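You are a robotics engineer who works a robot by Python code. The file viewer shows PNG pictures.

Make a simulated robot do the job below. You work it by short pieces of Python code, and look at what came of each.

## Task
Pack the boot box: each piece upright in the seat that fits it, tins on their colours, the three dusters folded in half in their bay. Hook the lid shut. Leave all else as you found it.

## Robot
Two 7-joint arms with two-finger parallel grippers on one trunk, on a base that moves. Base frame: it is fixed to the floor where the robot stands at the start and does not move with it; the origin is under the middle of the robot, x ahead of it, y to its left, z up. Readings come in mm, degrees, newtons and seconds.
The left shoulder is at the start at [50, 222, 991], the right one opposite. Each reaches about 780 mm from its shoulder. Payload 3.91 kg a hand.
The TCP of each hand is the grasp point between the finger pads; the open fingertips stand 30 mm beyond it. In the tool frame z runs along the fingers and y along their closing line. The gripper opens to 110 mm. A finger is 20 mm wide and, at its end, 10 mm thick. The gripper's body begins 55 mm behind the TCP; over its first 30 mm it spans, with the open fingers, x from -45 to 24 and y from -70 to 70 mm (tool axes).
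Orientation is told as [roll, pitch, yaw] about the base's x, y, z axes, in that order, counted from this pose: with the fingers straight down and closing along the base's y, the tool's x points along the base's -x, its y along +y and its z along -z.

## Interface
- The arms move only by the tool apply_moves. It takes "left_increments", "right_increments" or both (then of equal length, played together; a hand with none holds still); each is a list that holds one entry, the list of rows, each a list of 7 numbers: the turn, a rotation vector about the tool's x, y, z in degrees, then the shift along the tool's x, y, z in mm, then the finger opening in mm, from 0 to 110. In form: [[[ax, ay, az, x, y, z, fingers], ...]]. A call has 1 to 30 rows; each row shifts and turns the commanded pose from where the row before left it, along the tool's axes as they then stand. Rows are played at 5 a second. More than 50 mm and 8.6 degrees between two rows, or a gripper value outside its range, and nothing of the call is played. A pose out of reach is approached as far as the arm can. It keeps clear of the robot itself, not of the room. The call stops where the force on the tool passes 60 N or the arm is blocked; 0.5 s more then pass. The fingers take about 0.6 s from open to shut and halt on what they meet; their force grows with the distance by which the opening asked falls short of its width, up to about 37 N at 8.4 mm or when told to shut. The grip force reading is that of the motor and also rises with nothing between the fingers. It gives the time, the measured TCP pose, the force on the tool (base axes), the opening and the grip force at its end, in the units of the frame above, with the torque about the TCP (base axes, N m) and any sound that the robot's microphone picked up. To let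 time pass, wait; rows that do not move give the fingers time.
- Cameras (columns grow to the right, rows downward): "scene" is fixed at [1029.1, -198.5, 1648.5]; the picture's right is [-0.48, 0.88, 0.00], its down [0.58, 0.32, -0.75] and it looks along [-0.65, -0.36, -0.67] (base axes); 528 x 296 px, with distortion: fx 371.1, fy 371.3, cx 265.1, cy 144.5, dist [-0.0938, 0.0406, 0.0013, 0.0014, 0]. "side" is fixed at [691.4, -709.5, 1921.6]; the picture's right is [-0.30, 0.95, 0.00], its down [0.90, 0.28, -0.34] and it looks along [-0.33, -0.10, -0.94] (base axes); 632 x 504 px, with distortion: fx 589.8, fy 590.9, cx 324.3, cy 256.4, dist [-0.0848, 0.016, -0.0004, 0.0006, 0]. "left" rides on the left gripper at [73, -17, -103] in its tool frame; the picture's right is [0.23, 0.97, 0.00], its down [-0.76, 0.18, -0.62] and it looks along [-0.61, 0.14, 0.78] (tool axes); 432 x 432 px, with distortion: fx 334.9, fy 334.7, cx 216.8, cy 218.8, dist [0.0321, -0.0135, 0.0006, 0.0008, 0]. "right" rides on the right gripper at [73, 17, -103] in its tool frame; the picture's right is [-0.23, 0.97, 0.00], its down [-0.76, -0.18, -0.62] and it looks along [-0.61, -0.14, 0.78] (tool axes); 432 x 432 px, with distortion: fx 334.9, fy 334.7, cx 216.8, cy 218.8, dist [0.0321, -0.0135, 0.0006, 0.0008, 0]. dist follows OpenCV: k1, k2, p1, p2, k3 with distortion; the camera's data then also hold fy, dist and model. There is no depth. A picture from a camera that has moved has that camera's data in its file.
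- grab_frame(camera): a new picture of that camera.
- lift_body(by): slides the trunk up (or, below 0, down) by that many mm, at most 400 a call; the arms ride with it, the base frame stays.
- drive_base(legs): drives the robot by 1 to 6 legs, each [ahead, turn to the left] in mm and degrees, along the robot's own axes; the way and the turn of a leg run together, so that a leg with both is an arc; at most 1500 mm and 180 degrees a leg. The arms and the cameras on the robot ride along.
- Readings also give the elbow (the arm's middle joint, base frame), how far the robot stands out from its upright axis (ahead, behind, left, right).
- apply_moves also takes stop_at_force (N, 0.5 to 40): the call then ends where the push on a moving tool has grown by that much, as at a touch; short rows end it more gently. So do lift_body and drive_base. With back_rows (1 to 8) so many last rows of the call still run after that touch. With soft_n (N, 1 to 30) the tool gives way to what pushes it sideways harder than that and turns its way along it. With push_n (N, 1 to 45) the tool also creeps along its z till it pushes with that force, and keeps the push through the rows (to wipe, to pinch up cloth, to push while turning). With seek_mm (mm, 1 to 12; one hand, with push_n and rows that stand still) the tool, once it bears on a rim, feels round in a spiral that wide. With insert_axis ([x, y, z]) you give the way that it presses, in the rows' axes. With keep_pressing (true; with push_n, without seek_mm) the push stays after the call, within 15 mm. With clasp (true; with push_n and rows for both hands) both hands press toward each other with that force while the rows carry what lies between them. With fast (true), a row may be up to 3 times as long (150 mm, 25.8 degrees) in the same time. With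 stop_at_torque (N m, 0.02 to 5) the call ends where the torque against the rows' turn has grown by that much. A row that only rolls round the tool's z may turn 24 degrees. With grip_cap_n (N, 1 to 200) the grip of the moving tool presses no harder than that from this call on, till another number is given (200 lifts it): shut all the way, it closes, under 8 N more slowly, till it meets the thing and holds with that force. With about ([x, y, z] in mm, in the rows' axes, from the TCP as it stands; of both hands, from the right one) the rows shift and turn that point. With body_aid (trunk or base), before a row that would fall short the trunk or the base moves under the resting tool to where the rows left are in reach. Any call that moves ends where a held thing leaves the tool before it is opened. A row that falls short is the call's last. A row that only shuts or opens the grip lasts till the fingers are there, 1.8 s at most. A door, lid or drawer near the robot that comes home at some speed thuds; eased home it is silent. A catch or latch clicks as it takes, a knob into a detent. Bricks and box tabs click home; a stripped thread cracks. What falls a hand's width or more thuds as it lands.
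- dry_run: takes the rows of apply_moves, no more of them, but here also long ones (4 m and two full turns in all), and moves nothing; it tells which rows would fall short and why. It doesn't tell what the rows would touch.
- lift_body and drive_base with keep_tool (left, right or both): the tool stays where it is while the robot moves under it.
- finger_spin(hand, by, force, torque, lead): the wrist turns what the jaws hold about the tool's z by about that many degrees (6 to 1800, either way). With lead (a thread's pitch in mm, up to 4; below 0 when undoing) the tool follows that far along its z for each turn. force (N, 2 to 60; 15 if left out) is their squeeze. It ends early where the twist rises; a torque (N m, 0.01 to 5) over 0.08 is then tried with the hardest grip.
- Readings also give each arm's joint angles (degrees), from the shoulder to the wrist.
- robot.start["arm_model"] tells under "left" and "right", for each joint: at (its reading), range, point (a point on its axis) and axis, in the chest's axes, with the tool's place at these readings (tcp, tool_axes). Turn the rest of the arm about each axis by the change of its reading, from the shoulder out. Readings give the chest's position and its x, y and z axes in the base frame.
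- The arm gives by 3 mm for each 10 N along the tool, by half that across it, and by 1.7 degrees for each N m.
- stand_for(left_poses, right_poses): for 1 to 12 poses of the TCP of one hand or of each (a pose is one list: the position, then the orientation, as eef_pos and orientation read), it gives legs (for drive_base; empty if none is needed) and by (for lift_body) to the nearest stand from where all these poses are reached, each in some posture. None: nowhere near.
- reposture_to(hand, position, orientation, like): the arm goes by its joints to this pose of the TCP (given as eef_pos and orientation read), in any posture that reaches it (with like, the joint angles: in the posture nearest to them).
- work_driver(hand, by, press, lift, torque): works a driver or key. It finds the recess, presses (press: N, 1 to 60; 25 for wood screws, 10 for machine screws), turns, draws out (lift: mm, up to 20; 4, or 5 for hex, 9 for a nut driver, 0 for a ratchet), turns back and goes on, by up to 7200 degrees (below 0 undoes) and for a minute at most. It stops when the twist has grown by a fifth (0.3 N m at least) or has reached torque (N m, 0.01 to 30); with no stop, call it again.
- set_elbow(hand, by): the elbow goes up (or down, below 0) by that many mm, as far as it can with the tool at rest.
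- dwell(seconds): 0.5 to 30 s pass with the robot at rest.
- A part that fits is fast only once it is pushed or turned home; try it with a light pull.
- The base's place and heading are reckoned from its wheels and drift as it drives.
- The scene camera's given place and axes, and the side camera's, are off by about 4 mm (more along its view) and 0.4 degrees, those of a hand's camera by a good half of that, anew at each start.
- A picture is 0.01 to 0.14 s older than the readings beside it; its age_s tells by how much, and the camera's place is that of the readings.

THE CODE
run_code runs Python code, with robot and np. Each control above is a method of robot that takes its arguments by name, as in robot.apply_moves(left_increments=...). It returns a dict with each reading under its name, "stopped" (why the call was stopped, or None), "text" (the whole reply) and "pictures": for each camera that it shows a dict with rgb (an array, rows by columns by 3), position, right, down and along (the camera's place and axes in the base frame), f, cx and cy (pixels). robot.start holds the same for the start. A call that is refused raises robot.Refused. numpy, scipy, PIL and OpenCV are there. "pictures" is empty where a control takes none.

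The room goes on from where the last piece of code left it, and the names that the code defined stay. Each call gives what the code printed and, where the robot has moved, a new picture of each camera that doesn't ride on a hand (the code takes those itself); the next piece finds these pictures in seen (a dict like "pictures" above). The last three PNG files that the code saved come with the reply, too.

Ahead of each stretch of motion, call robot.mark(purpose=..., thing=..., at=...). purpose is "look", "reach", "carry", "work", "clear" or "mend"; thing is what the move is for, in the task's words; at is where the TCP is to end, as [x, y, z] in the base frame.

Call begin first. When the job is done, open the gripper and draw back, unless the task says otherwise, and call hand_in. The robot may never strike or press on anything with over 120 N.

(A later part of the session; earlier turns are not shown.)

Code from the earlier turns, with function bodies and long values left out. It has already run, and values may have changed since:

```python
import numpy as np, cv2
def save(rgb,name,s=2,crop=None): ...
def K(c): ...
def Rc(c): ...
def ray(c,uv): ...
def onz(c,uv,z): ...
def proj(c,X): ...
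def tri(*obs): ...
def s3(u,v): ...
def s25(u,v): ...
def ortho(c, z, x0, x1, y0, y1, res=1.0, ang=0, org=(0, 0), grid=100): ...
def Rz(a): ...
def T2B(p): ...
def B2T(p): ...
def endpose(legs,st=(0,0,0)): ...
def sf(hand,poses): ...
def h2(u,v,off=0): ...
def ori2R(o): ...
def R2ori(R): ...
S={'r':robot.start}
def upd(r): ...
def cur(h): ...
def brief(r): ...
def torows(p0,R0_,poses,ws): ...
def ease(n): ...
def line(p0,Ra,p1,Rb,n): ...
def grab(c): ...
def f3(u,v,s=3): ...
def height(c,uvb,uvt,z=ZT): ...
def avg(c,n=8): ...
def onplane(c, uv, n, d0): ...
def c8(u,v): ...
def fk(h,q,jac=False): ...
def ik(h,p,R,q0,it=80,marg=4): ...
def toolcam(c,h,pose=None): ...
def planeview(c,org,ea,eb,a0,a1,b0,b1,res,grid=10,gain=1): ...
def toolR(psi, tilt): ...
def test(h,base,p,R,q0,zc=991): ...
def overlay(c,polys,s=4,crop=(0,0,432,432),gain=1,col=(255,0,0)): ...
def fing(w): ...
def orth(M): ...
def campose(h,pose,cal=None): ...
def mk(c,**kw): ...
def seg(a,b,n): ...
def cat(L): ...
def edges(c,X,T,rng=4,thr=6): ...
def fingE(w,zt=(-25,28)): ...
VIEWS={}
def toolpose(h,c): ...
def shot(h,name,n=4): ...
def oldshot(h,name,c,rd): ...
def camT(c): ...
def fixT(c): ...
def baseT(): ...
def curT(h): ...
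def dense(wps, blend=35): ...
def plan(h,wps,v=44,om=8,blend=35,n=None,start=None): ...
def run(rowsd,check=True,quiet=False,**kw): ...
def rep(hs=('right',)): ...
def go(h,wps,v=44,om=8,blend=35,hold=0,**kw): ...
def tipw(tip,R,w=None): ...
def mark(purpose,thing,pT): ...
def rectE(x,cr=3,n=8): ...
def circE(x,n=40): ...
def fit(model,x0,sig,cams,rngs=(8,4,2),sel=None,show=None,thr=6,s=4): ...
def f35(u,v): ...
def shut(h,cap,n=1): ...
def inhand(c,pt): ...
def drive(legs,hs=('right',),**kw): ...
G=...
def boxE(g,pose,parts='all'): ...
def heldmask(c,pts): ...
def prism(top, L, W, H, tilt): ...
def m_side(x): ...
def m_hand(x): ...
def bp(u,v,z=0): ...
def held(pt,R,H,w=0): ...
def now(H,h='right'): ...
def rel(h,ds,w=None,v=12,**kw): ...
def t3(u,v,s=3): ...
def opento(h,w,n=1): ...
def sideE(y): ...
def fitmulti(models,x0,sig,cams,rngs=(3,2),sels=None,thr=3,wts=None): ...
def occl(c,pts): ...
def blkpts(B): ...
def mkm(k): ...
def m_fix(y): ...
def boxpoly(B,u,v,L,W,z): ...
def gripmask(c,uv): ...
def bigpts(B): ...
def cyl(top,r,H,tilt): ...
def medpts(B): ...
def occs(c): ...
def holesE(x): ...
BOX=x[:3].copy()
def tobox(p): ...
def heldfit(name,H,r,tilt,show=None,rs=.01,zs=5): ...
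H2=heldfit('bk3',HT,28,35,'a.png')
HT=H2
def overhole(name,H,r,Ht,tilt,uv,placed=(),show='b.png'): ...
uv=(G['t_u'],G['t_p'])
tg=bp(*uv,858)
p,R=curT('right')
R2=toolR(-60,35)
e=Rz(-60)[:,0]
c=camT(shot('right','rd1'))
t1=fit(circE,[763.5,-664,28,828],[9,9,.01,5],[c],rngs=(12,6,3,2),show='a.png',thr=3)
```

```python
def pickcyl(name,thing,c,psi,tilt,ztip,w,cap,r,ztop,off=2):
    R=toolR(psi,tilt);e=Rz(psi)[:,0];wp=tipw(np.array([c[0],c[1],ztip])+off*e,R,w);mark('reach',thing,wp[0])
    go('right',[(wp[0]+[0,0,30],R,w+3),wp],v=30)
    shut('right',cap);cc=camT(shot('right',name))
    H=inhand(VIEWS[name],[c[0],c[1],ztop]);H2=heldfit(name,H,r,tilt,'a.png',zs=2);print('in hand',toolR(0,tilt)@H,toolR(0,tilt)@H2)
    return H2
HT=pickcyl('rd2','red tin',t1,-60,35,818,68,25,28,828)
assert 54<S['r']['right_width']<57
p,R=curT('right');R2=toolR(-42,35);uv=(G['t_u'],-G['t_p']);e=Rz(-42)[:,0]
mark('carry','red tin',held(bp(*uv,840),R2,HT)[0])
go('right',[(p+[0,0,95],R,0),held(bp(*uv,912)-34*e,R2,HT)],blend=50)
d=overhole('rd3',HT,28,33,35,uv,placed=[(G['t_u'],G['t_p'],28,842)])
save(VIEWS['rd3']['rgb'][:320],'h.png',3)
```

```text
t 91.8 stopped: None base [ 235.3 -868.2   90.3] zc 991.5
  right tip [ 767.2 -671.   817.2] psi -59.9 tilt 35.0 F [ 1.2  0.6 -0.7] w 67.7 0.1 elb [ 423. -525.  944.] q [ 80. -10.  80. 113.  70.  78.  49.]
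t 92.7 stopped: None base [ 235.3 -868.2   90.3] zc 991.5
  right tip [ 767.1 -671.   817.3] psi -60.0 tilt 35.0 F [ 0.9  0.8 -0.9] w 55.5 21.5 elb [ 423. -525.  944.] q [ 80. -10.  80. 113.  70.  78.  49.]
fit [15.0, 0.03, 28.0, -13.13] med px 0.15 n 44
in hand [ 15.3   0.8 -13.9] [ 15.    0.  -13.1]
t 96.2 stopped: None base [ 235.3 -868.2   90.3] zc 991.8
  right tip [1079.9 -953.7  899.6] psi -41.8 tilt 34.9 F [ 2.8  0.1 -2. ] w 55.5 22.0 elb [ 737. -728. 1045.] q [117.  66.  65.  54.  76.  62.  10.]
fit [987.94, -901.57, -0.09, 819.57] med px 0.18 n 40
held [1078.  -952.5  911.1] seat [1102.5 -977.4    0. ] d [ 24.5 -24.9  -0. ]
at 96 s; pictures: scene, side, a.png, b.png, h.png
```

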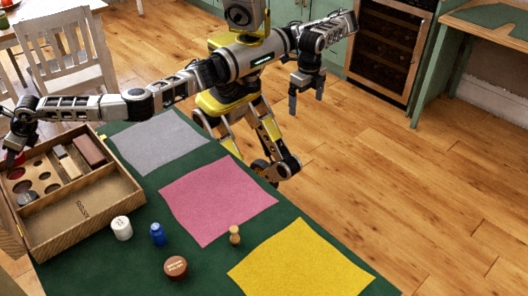

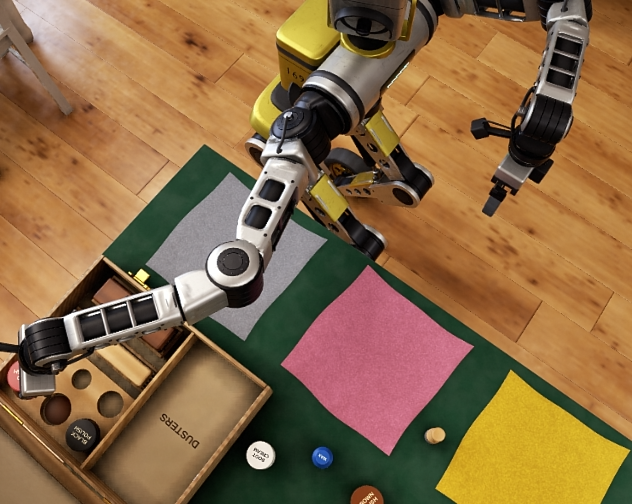

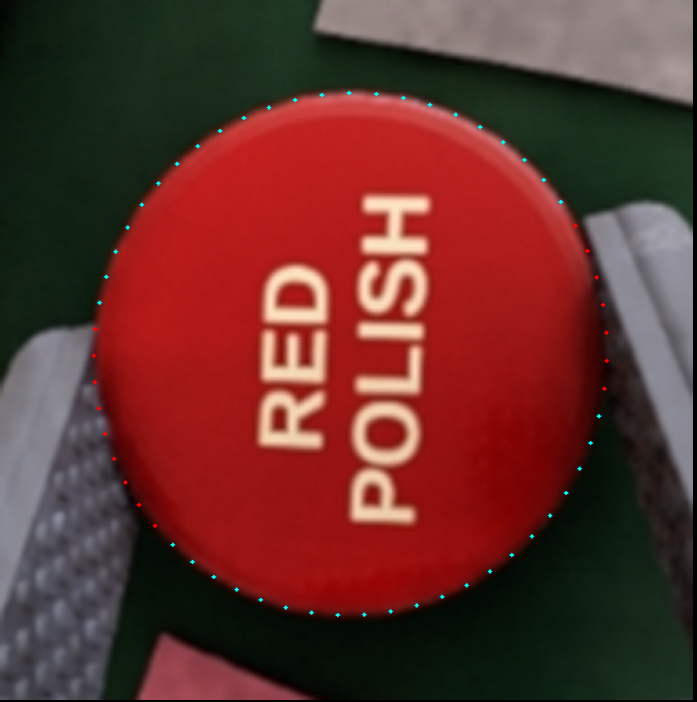

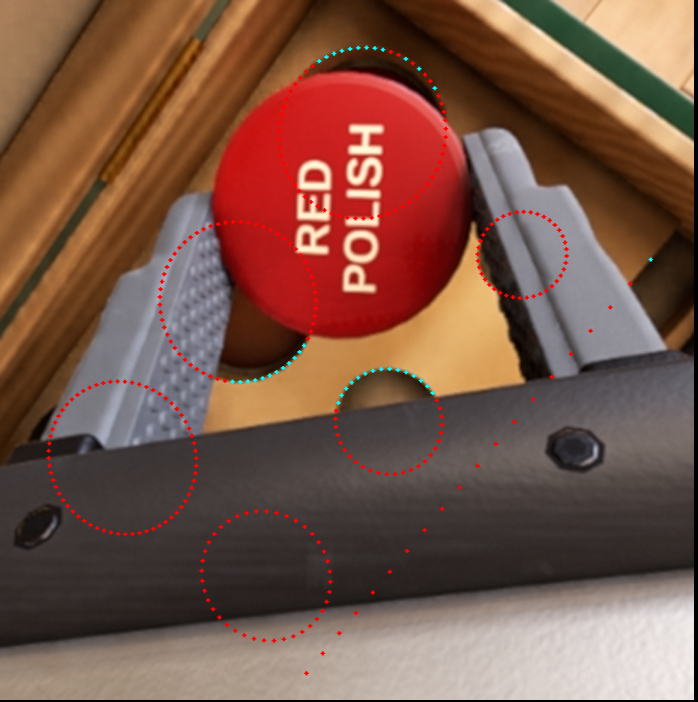

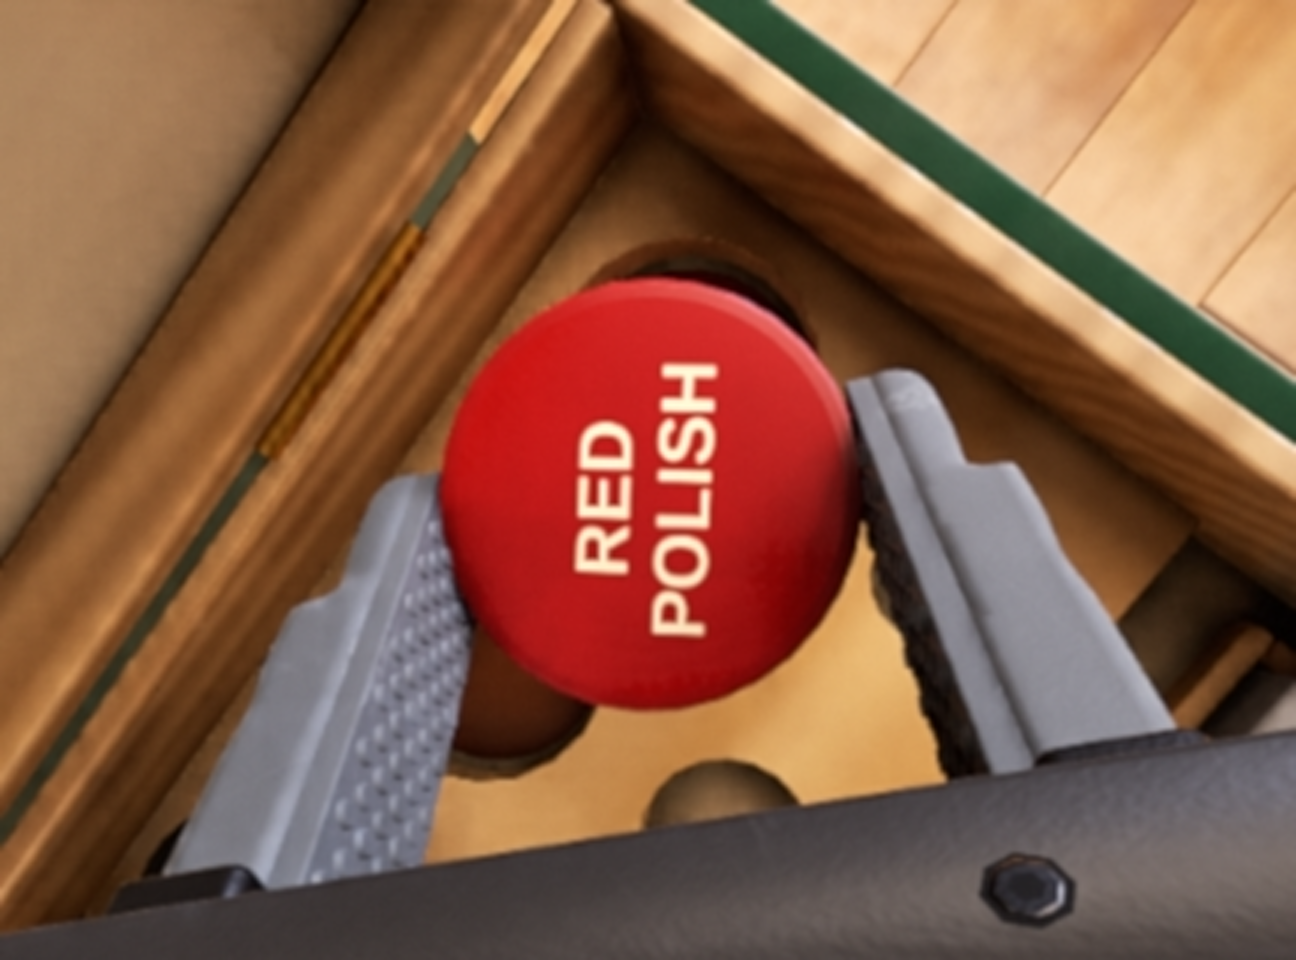

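```python
tg=np.array([1102.5,-977.4,858.5])
go('right',[held(tg+[0,0,25]-4*e,R2,HT),held(tg,R2,HT)],v=25,blend=25)
d=overhole('rd4',HT,28,33,35,uv,placed=[(G['t_u'],G['t_p'],28,842)])
save(VIEWS['rd4']['rgb'][:320],'h.png',3)
```

```text
t 97.4 stopped: None base [ 235.4 -868.2   90.3] zc 991.8
  right tip [1104.5 -978.7  847.4] psi -42.2 tilt 34.9 F [ 2.4  0.3 -0.2] w 55.5 21.2 elb [ 750. -769. 1022.] q [116.  76.  71.  43.  74.  57.  15.]
fit [987.39, -900.99, -0.21, 819.29] med px 0.08 n 11
held [1102.5 -977.5  858.9] seat [1101.8 -977.1    0. ] d [-0.8  0.4 -0. ]
at 97 s; pictures: scene, side, b.png, h.png
```

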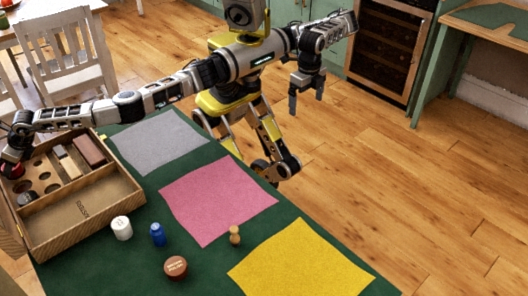

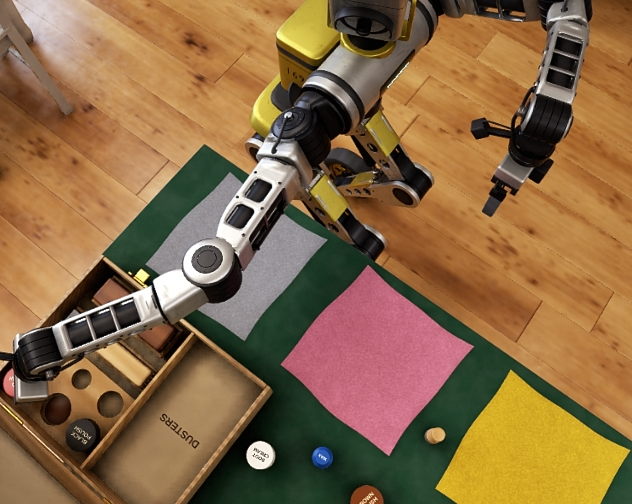

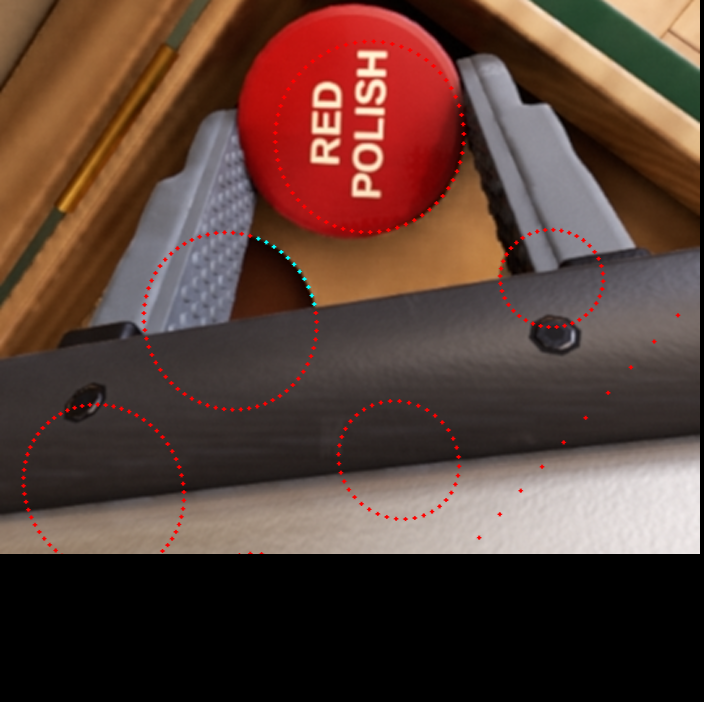

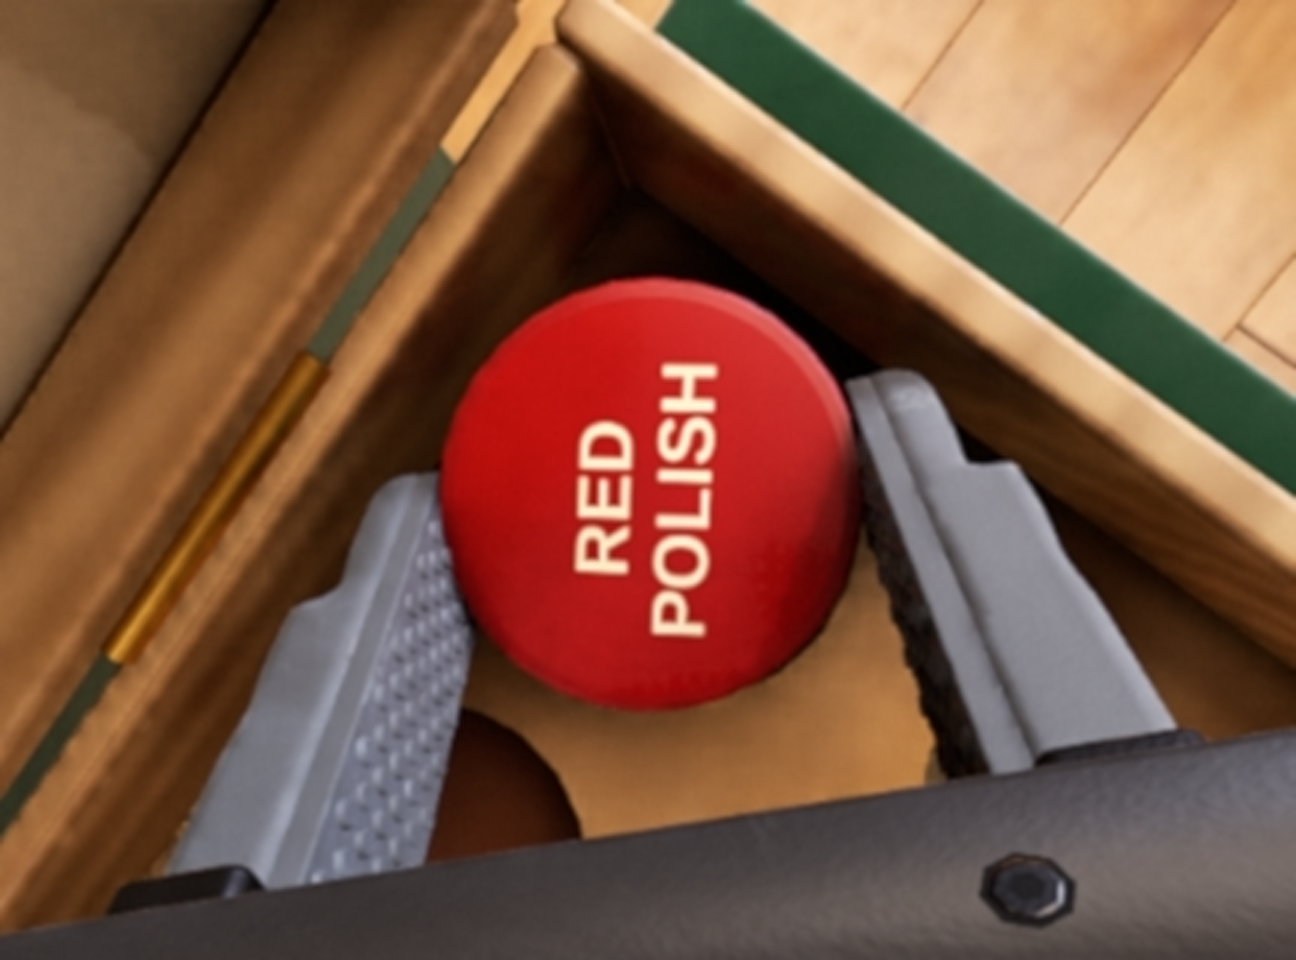

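```python
rel('right',[[-.5,.3,-2],[0,0,-21]],v=6,stop_at_force=6)
print(now(HT),S['r']['right_wrist_torque'])
assert now(HT)[2]<843
p,R=curT('right');e=Rz(-42)[:,0];mark('clear','red tin',p+[0,0,80]-20*e)
opento('right',61)
go('right',[(p+[0,0,30],R,61),(p+[0,0,80]-25*e,R,66)],v=35,blend=15)
c=camT(shot('right','rd6'));save(c['rgb'][:320],'b.png',2.5)
R2=toolR(5,35);e=Rz(5)[:,0];mark('reach','brown tin',[855,-350,920])
go('right',[tipw([960,-600,925],toolR(-15,35),72),tipw(np.array([880,-347,905])-10*e,R2,76)],blend=80)
c=camT(shot('right','br1'));save(c['rgb'][:320],'h.png',3)
t1=fit(circE,[880,-347,28,829],[9,9,.01,3],[c],rngs=(12,6,3,2),show='a.png',thr=3)
```

```text
t 99.4 stopped: stopped in row 6 (right hand): the force on the tool changed by as much as was asked; the commanded pose now lies on the row's line, as far along as the tool got base [ 235.1 -868.2   90.3] zc 991.8
  right tip [1104.2 -978.4  828.7] psi -42.2 tilt 35.4 F [2.3 0.5 3.4] w 55.5 21.5 elb [ 749. -766. 1019.] q [114.  75.  77.  45.  71.  52.  15.]
  > stopped in row 6 (right hand): the force on the tool changed by as much as was asked; the commanded pose now lies on the row's line, as far along as the tool got
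[1102.4 -977.   840.2] [0.18, 0.3, -0.13]
t 101.1 stopped: None base [ 235.2 -868.2   90.3] zc 991.8
  right tip [1084.8 -962.5  907.1] psi -42.1 tilt 35.0 F [ 2.6  1.2 -1.3] w 65.5 0.0 elb [ 740. -740. 1045.] q [119.  69.  61.  52.  78.  63.  10.]
t 105.1 stopped: None base [ 235.3 -868.2   90.3] zc 991.8
  right tip [ 871.9 -347.5  901.7] psi 4.9 tilt 35.5 F [ 2.1 -2.1 -1.1] w 74.4 0.1 elb [ 517. -528. 1029.] q [97.  8. 81. 49. 73. 69. 30.]
fit [884.22, -351.98, 28.0, 830.79] med px 0.07 n 40
at 105 s; pictures: scene, side, b.png, h.png, a.png
```

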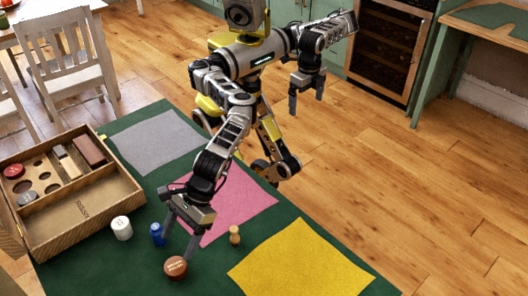

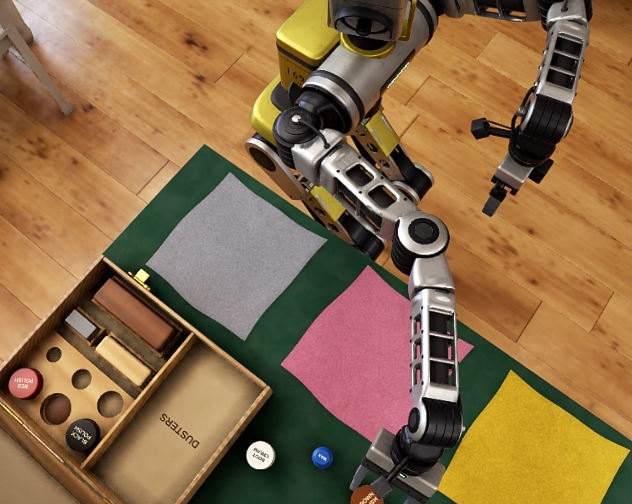

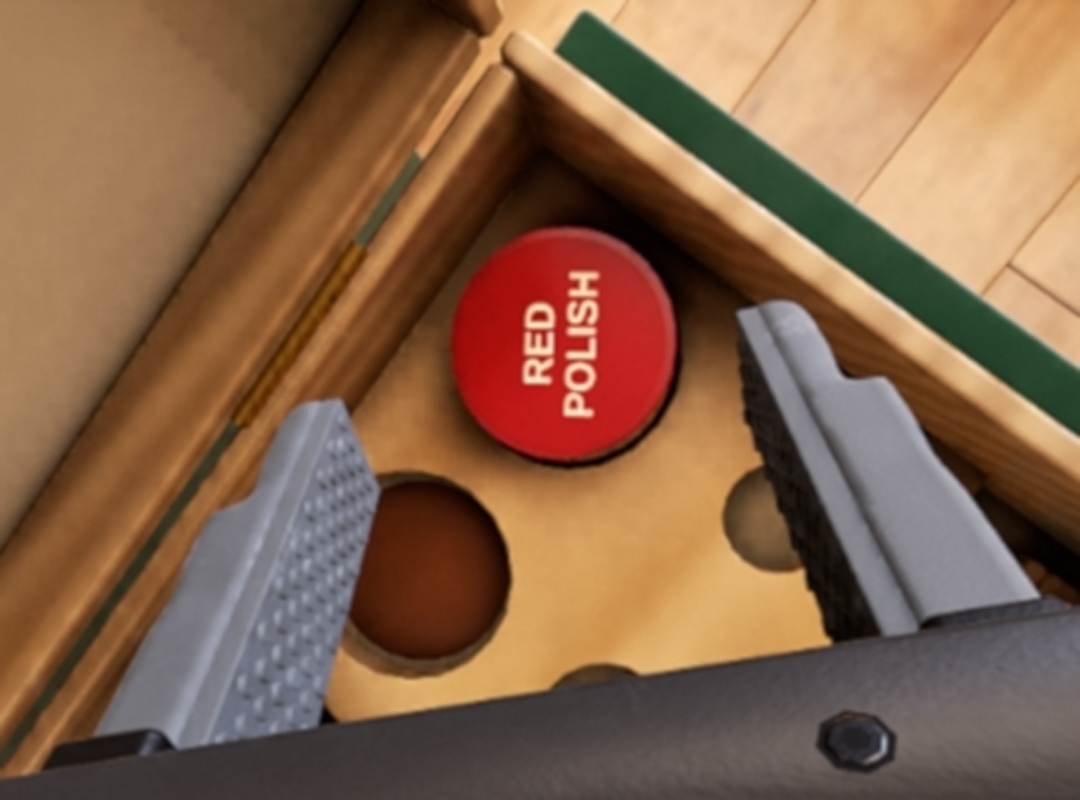

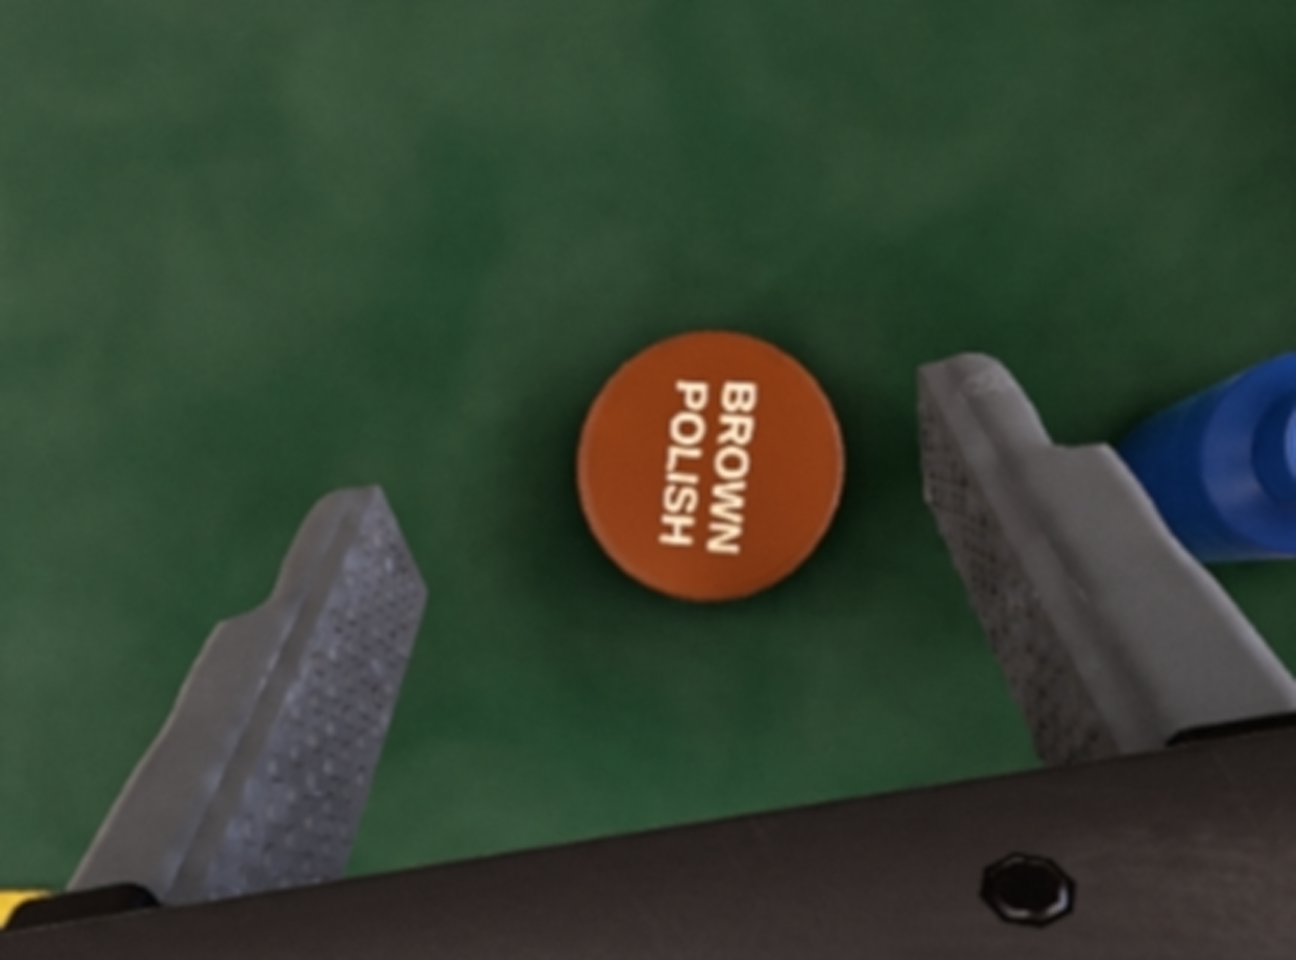

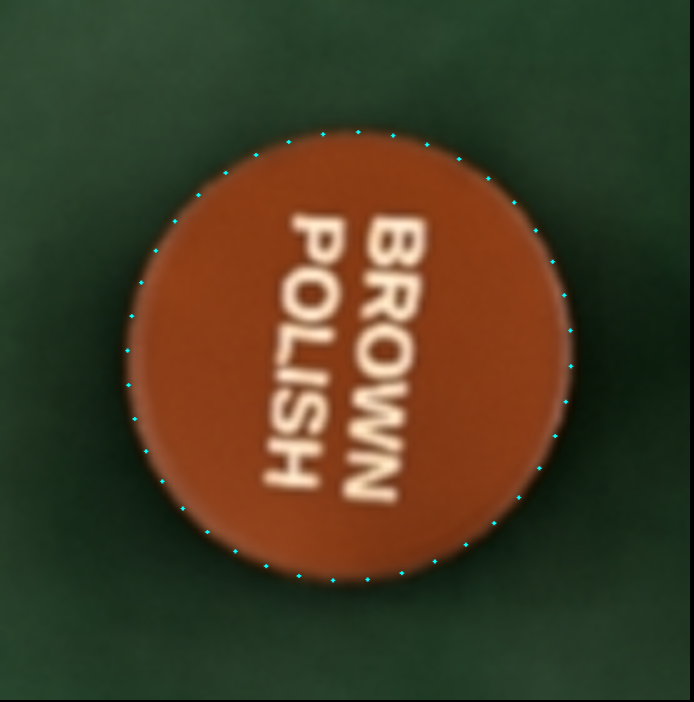

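```python
HT=pickcyl('br2','brown tin',t1,5,35,818,68,25,28,828.5)
assert 54<S['r']['right_width']<57
p,R=curT('right');R2=toolR(0,35);uv=(G['t_u'],0);e=Rz(0)[:,0];BOX=np.array([987.8,-901.3,-.1])
mark('carry','brown tin',held(bp(*uv,840),R2,HT)[0])
go('right',[(p+[0,0,105],R,0),held([1010,-700,930],R2,HT),held(bp(*uv,912)-34*e,R2,HT)],blend=50)
TINS=[(G['t_u'],G['t_p'],28,842),(G['t_u'],-G['t_p'],28,842)]
d=overhole('br3',HT,28,33,35,uv,placed=TINS)
save(VIEWS['br3']['rgb'][:320],'h.png',3)
```

```text
t 106.5 stopped: None base [ 235.3 -868.2   90.3] zc 991.8
  right tip [ 886.6 -351.8  818.5] psi 4.8 tilt 34.7 F [ 2.1 -1.7 -0.4] w 68.5 0.1 elb [ 525. -527.  988.] q [89.  9. 86. 50. 78. 62. 30.]
t 107.3 stopped: None base [ 235.3 -868.2   90.3] zc 991.8
  right tip [ 886.5 -351.8  818.4] psi 4.8 tilt 34.7 F [ 2.6 -1.5 -0.4] w 55.5 21.6 elb [ 525. -527.  987.] q [89.  9. 86. 50. 78. 62. 30.]
fit [14.7, 0.02, 28.0, -14.3] med px 0.14 n 43
in hand [ 15.2   0.3 -14.6] [ 14.7   0.  -14.3]
t 111.6 stopped: None base [ 235.4 -868.2   90.3] zc 991.8
  right tip [1071.9 -900.9  902.9] psi 0.4 tilt 35.2 F [ 1.1  0.4 -2.1] w 55.5 21.9 elb [ 720. -722. 1097.] q [134.  58.  64.  70.  91.  61. -50.]
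fit [989.29, -900.99, -0.13, 819.45] med px 0.12 n 49
held [1069.1 -901.2  913.2] seat [1103.9 -901.3    0. ] d [34.8 -0.1 -0. ]
at 112 s; pictures: scene, side, a.png, b.png, h.png
```

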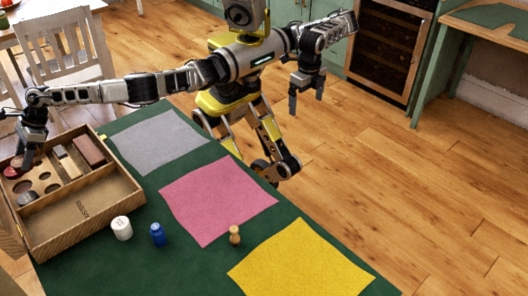

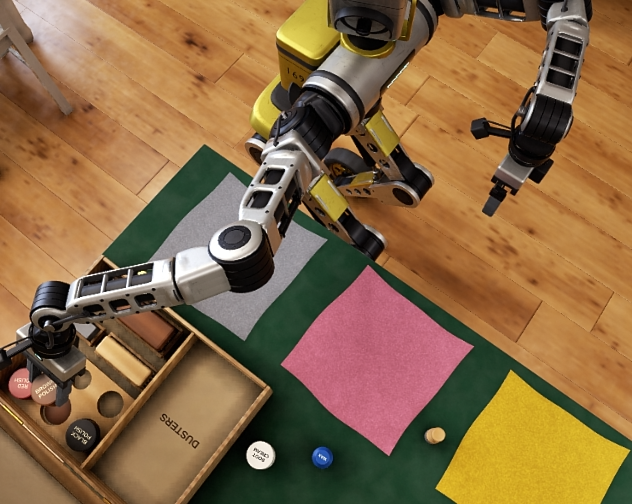

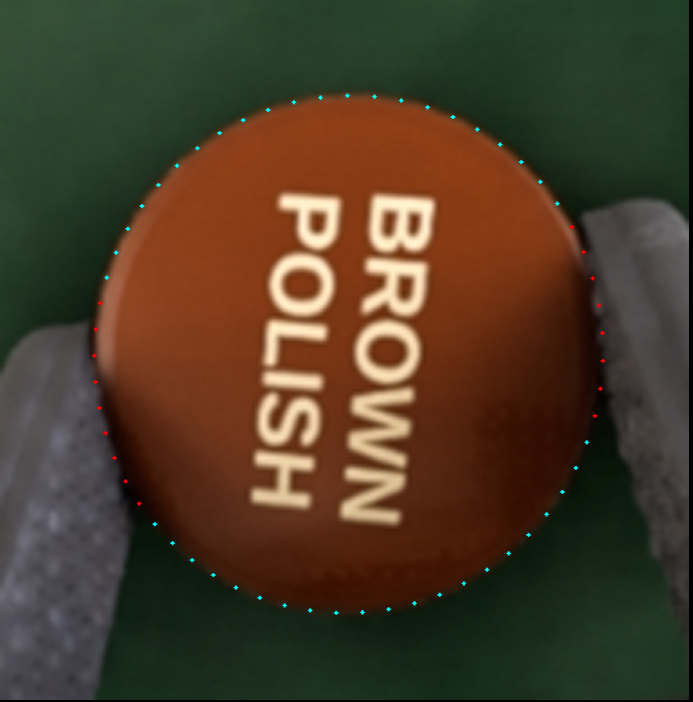

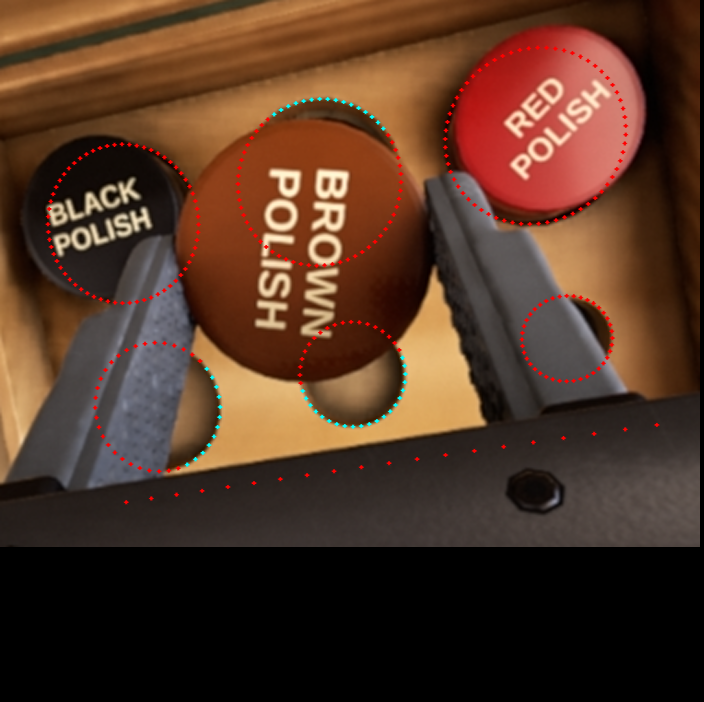

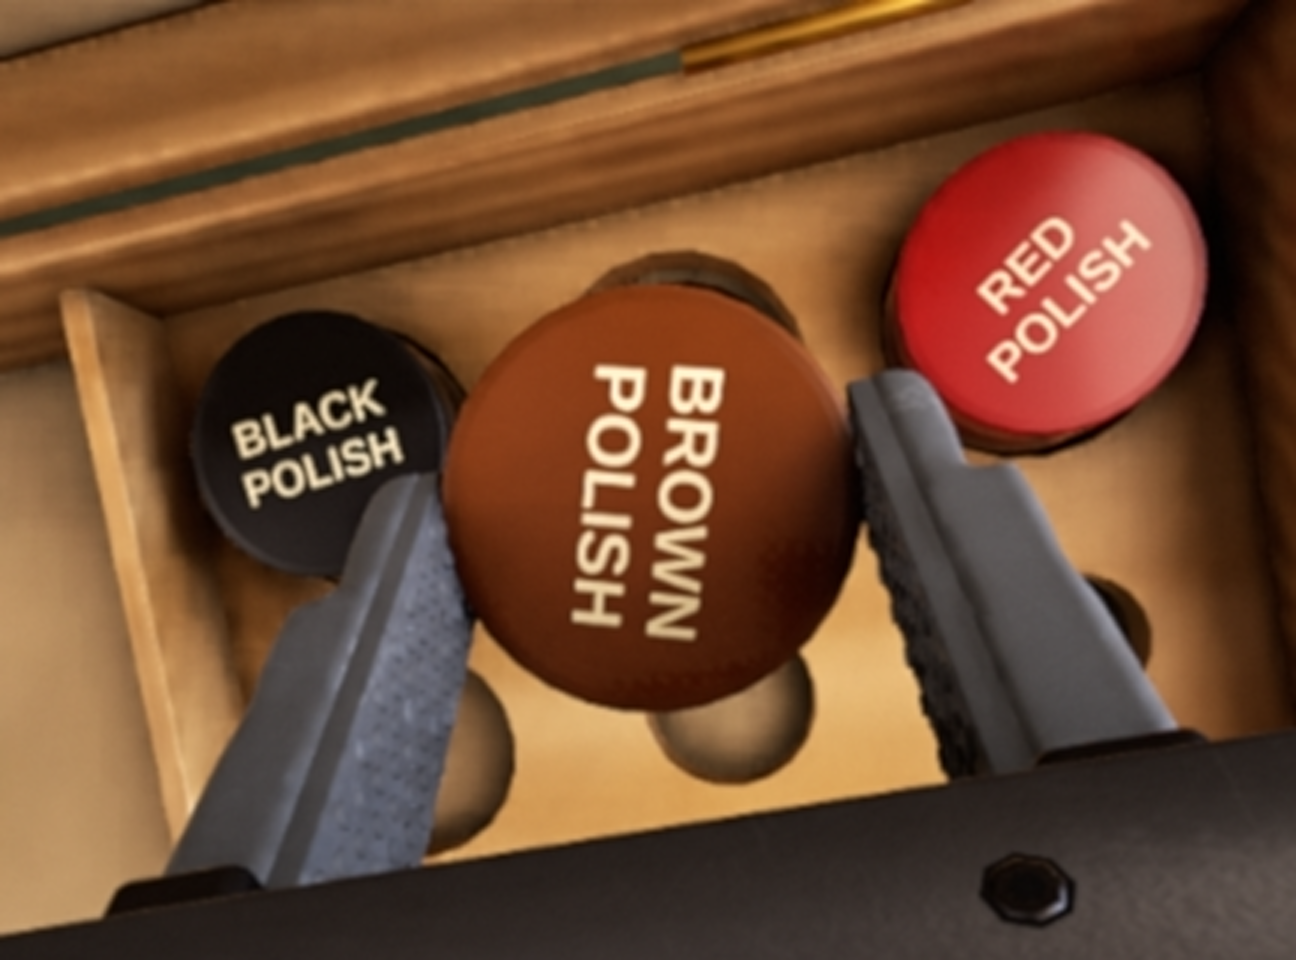

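```python
print(toolR(0,35)@heldfit('br3',HT,28,35,zs=2))
tg=np.array([1103.3,-901.3,858])
go('right',[held(tg+[0,0,25]-4*e,R2,HT),held(tg,R2,HT)],v=25,blend=25)
d=overhole('br4',HT,28,33,35,uv,placed=TINS)
save(VIEWS['br4']['rgb'][:320],'h.png',3)
```

```text
fit [14.83, 0.11, 28.0, -14.85] med px 0.10 n 44
[ 14.8   0.1 -14.8]
t 112.8 stopped: None base [ 235.3 -868.2   90.3] zc 991.8
  right tip [1105.6 -901.9  848.3] psi -0.1 tilt 35.0 F [ 2.3 -2.8 -1.5] w 55.5 21.5 elb [ 738. -747. 1065.] q [132.  67.  71.  59.  90.  54. -46.]
numpy/_core/fromnumeric.py:3860: RuntimeWarning: Mean of empty slice.
  return _methods._mean(a, axis=axis, dtype=dtype,
numpy/_core/_methods.py:144: RuntimeWarning: invalid value encountered in scalar divide
  ret = ret.dtype.type(ret / rcount)
fit [987.8, -901.3, -0.1, 819.3] med px nan n 0
held [1102.8 -902.1  858.7] seat [1102.5 -901.5    0. ] d [-0.3  0.6 -0. ]
at 113 s; pictures: scene, side, b.png, h.png
```

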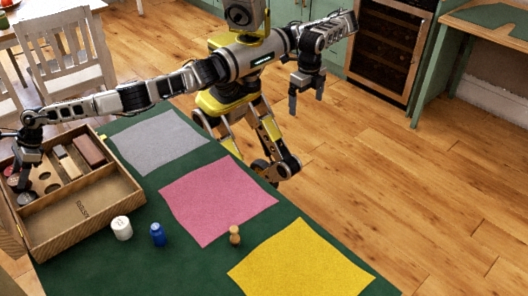

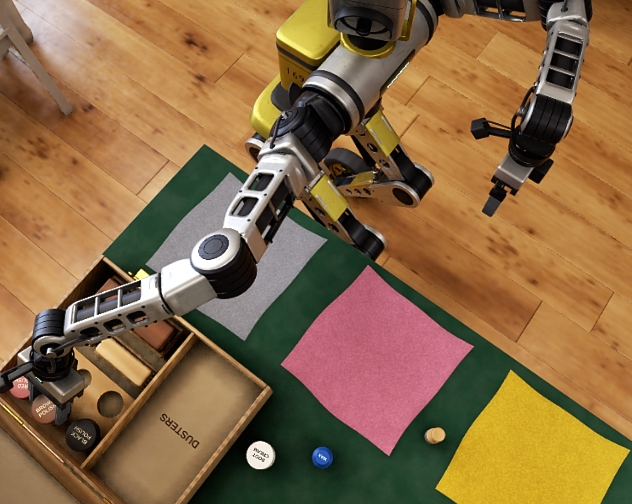

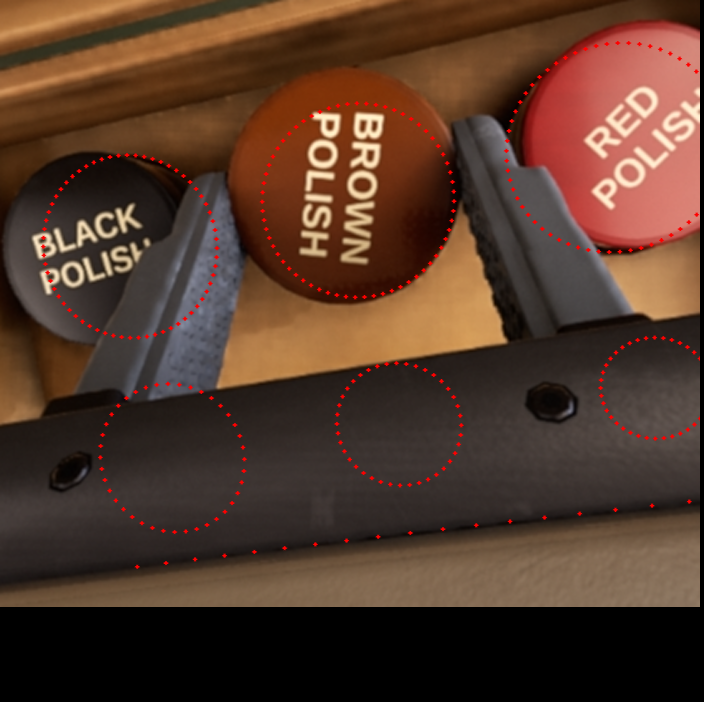

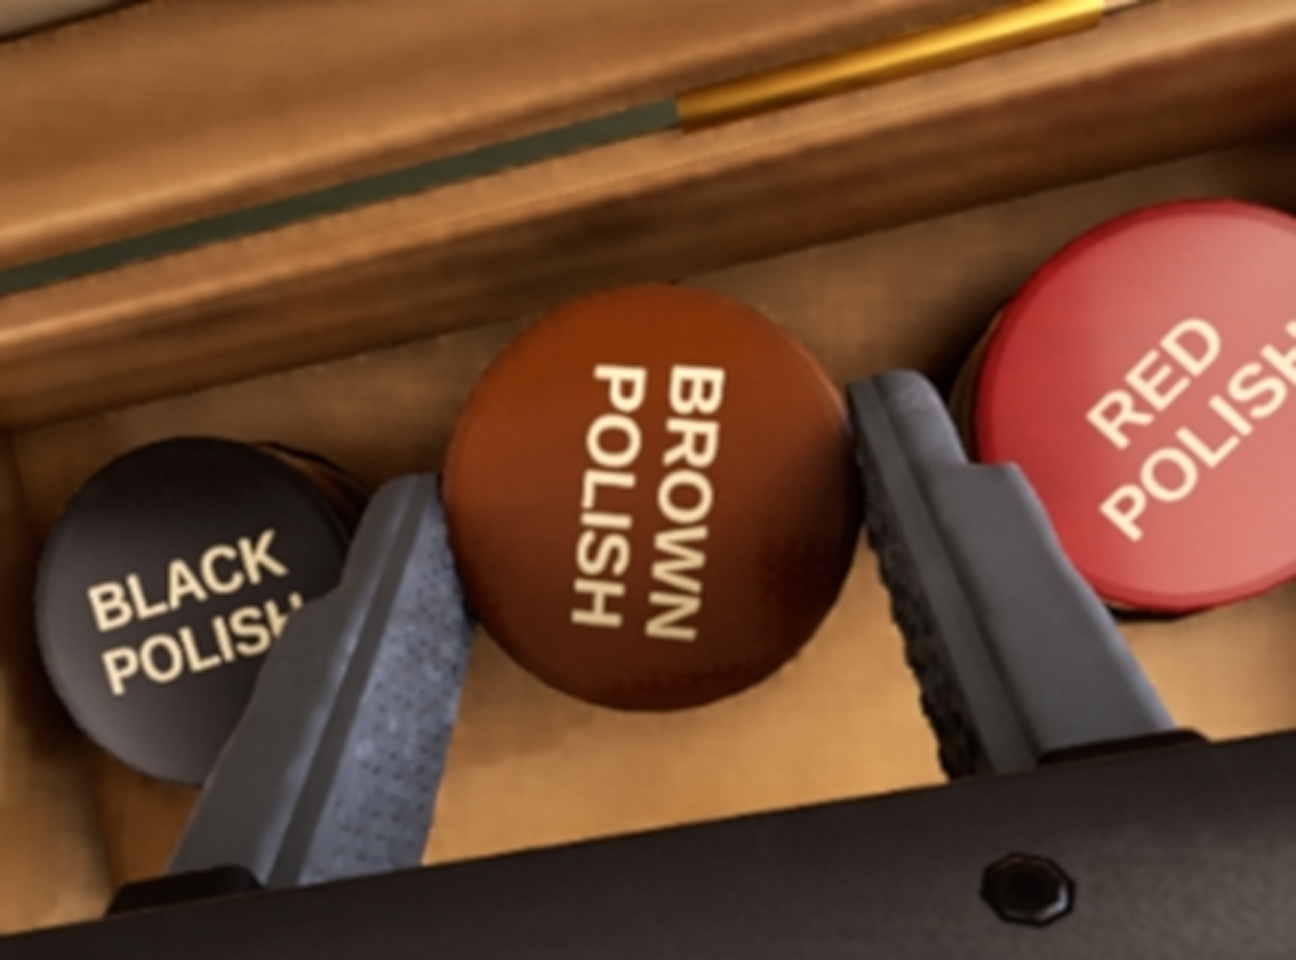

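```python
def backE(y): return seg([y[0],-985,819.3],[y[0],-800,819.3],40)
c4_=camT(VIEWS['br4']);c3_=camT(VIEWS['br3'])
a=fit(backE,[1144],[5],[c3_],rngs=(3,2),thr=2);b=fit(backE,[1143],[5],[c4_],rngs=(3,2),thr=2)
du=np.clip(1103.9+(b-a)[0]-1102.9,-1,1);print(du)
rel('right',[[du,.7,-2],[0,0,-21]],v=6,stop_at_force=6)
print(now(HT),S['r']['right_wrist_torque'])
```

```text
fit [1144.12] med px 0.25 n 40
fit [1142.53] med px 0.24 n 40
-0.5875013422974007
t 114.7 stopped: stopped in row 6 (right hand): the force on the tool changed by as much as was asked; the commanded pose now lies on the row's line, as far along as the tool got base [ 235.1 -868.3   90.3] zc 991.8
  right tip [1104.6 -901.   829.9] psi -0.2 tilt 35.1 F [ 2.7 -2.6  2.5] w 55.5 21.6 elb [ 738. -747. 1061.] q [132.  67.  74.  60.  90.  51. -48.]
  > stopped in row 6 (right hand): the force on the tool changed by as much as was asked; the commanded pose now lies on the row's line, as far along as the tool got
[1102.1 -900.9  840.1] [0.3, 0.12, 0.19]
at 115 s; pictures: scene, side
```

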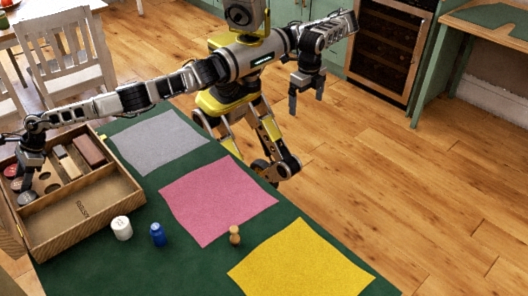

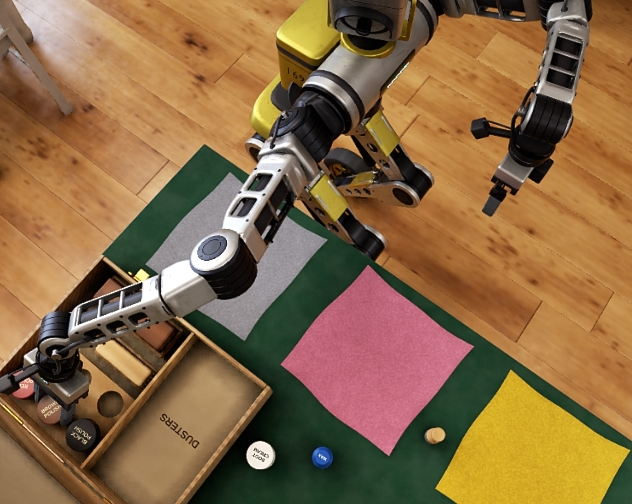

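```python
p,R=curT('right');e=Rz(0)[:,0];mark('clear','brown tin',p+[0,0,80]-20*e)
opento('right',61)
go('right',[(p+[0,0,30],R,61),(p+[0,0,85]-35*e,R,66)],v=35,blend=15)
c=camT(shot('right','br6'));save(c['rgb'][:320],'b.png',2.5)
R2=toolR(0,30);mark('reach','boot cream',[905,-545,945])
go('right',[tipw(np.array([933,-545,920])-8*e,R2,66)])
c=camT(shot('right','cr1'));save(c['rgb'][:320],'h.png',3)
t1=fit(circE,[933,-545,23.2,853],[9,9,.01,8],[c],rngs=(14,8,4,2),show='a.png',thr=3)
```

```text
t 116.5 stopped: None base [ 235.3 -868.2   90.3] zc 991.8
  right tip [1070.9 -901.   915.1] psi -0.1 tilt 35.0 F [ 0.7 -2.7 -1.6] w 64.8 0.0 elb [ 719. -721. 1099.] q [135.  58.  62.  69.  91.  62. -49.]
t 119.1 stopped: None base [ 235.3 -868.2   90.3] zc 991.8
  right tip [ 924.6 -544.5  919.6] psi -0.2 tilt 30.1 F [ 2.5 -3.5  0.8] w 64.8 0.1 elb [ 528. -540. 1075.] q [106.  10.  83.  83.  78.  66.  -5.]
fit [932.49, -548.64, 23.2, 850.68] med px 0.05 n 40
at 119 s; pictures: scene, side, b.png, h.png, a.png
```

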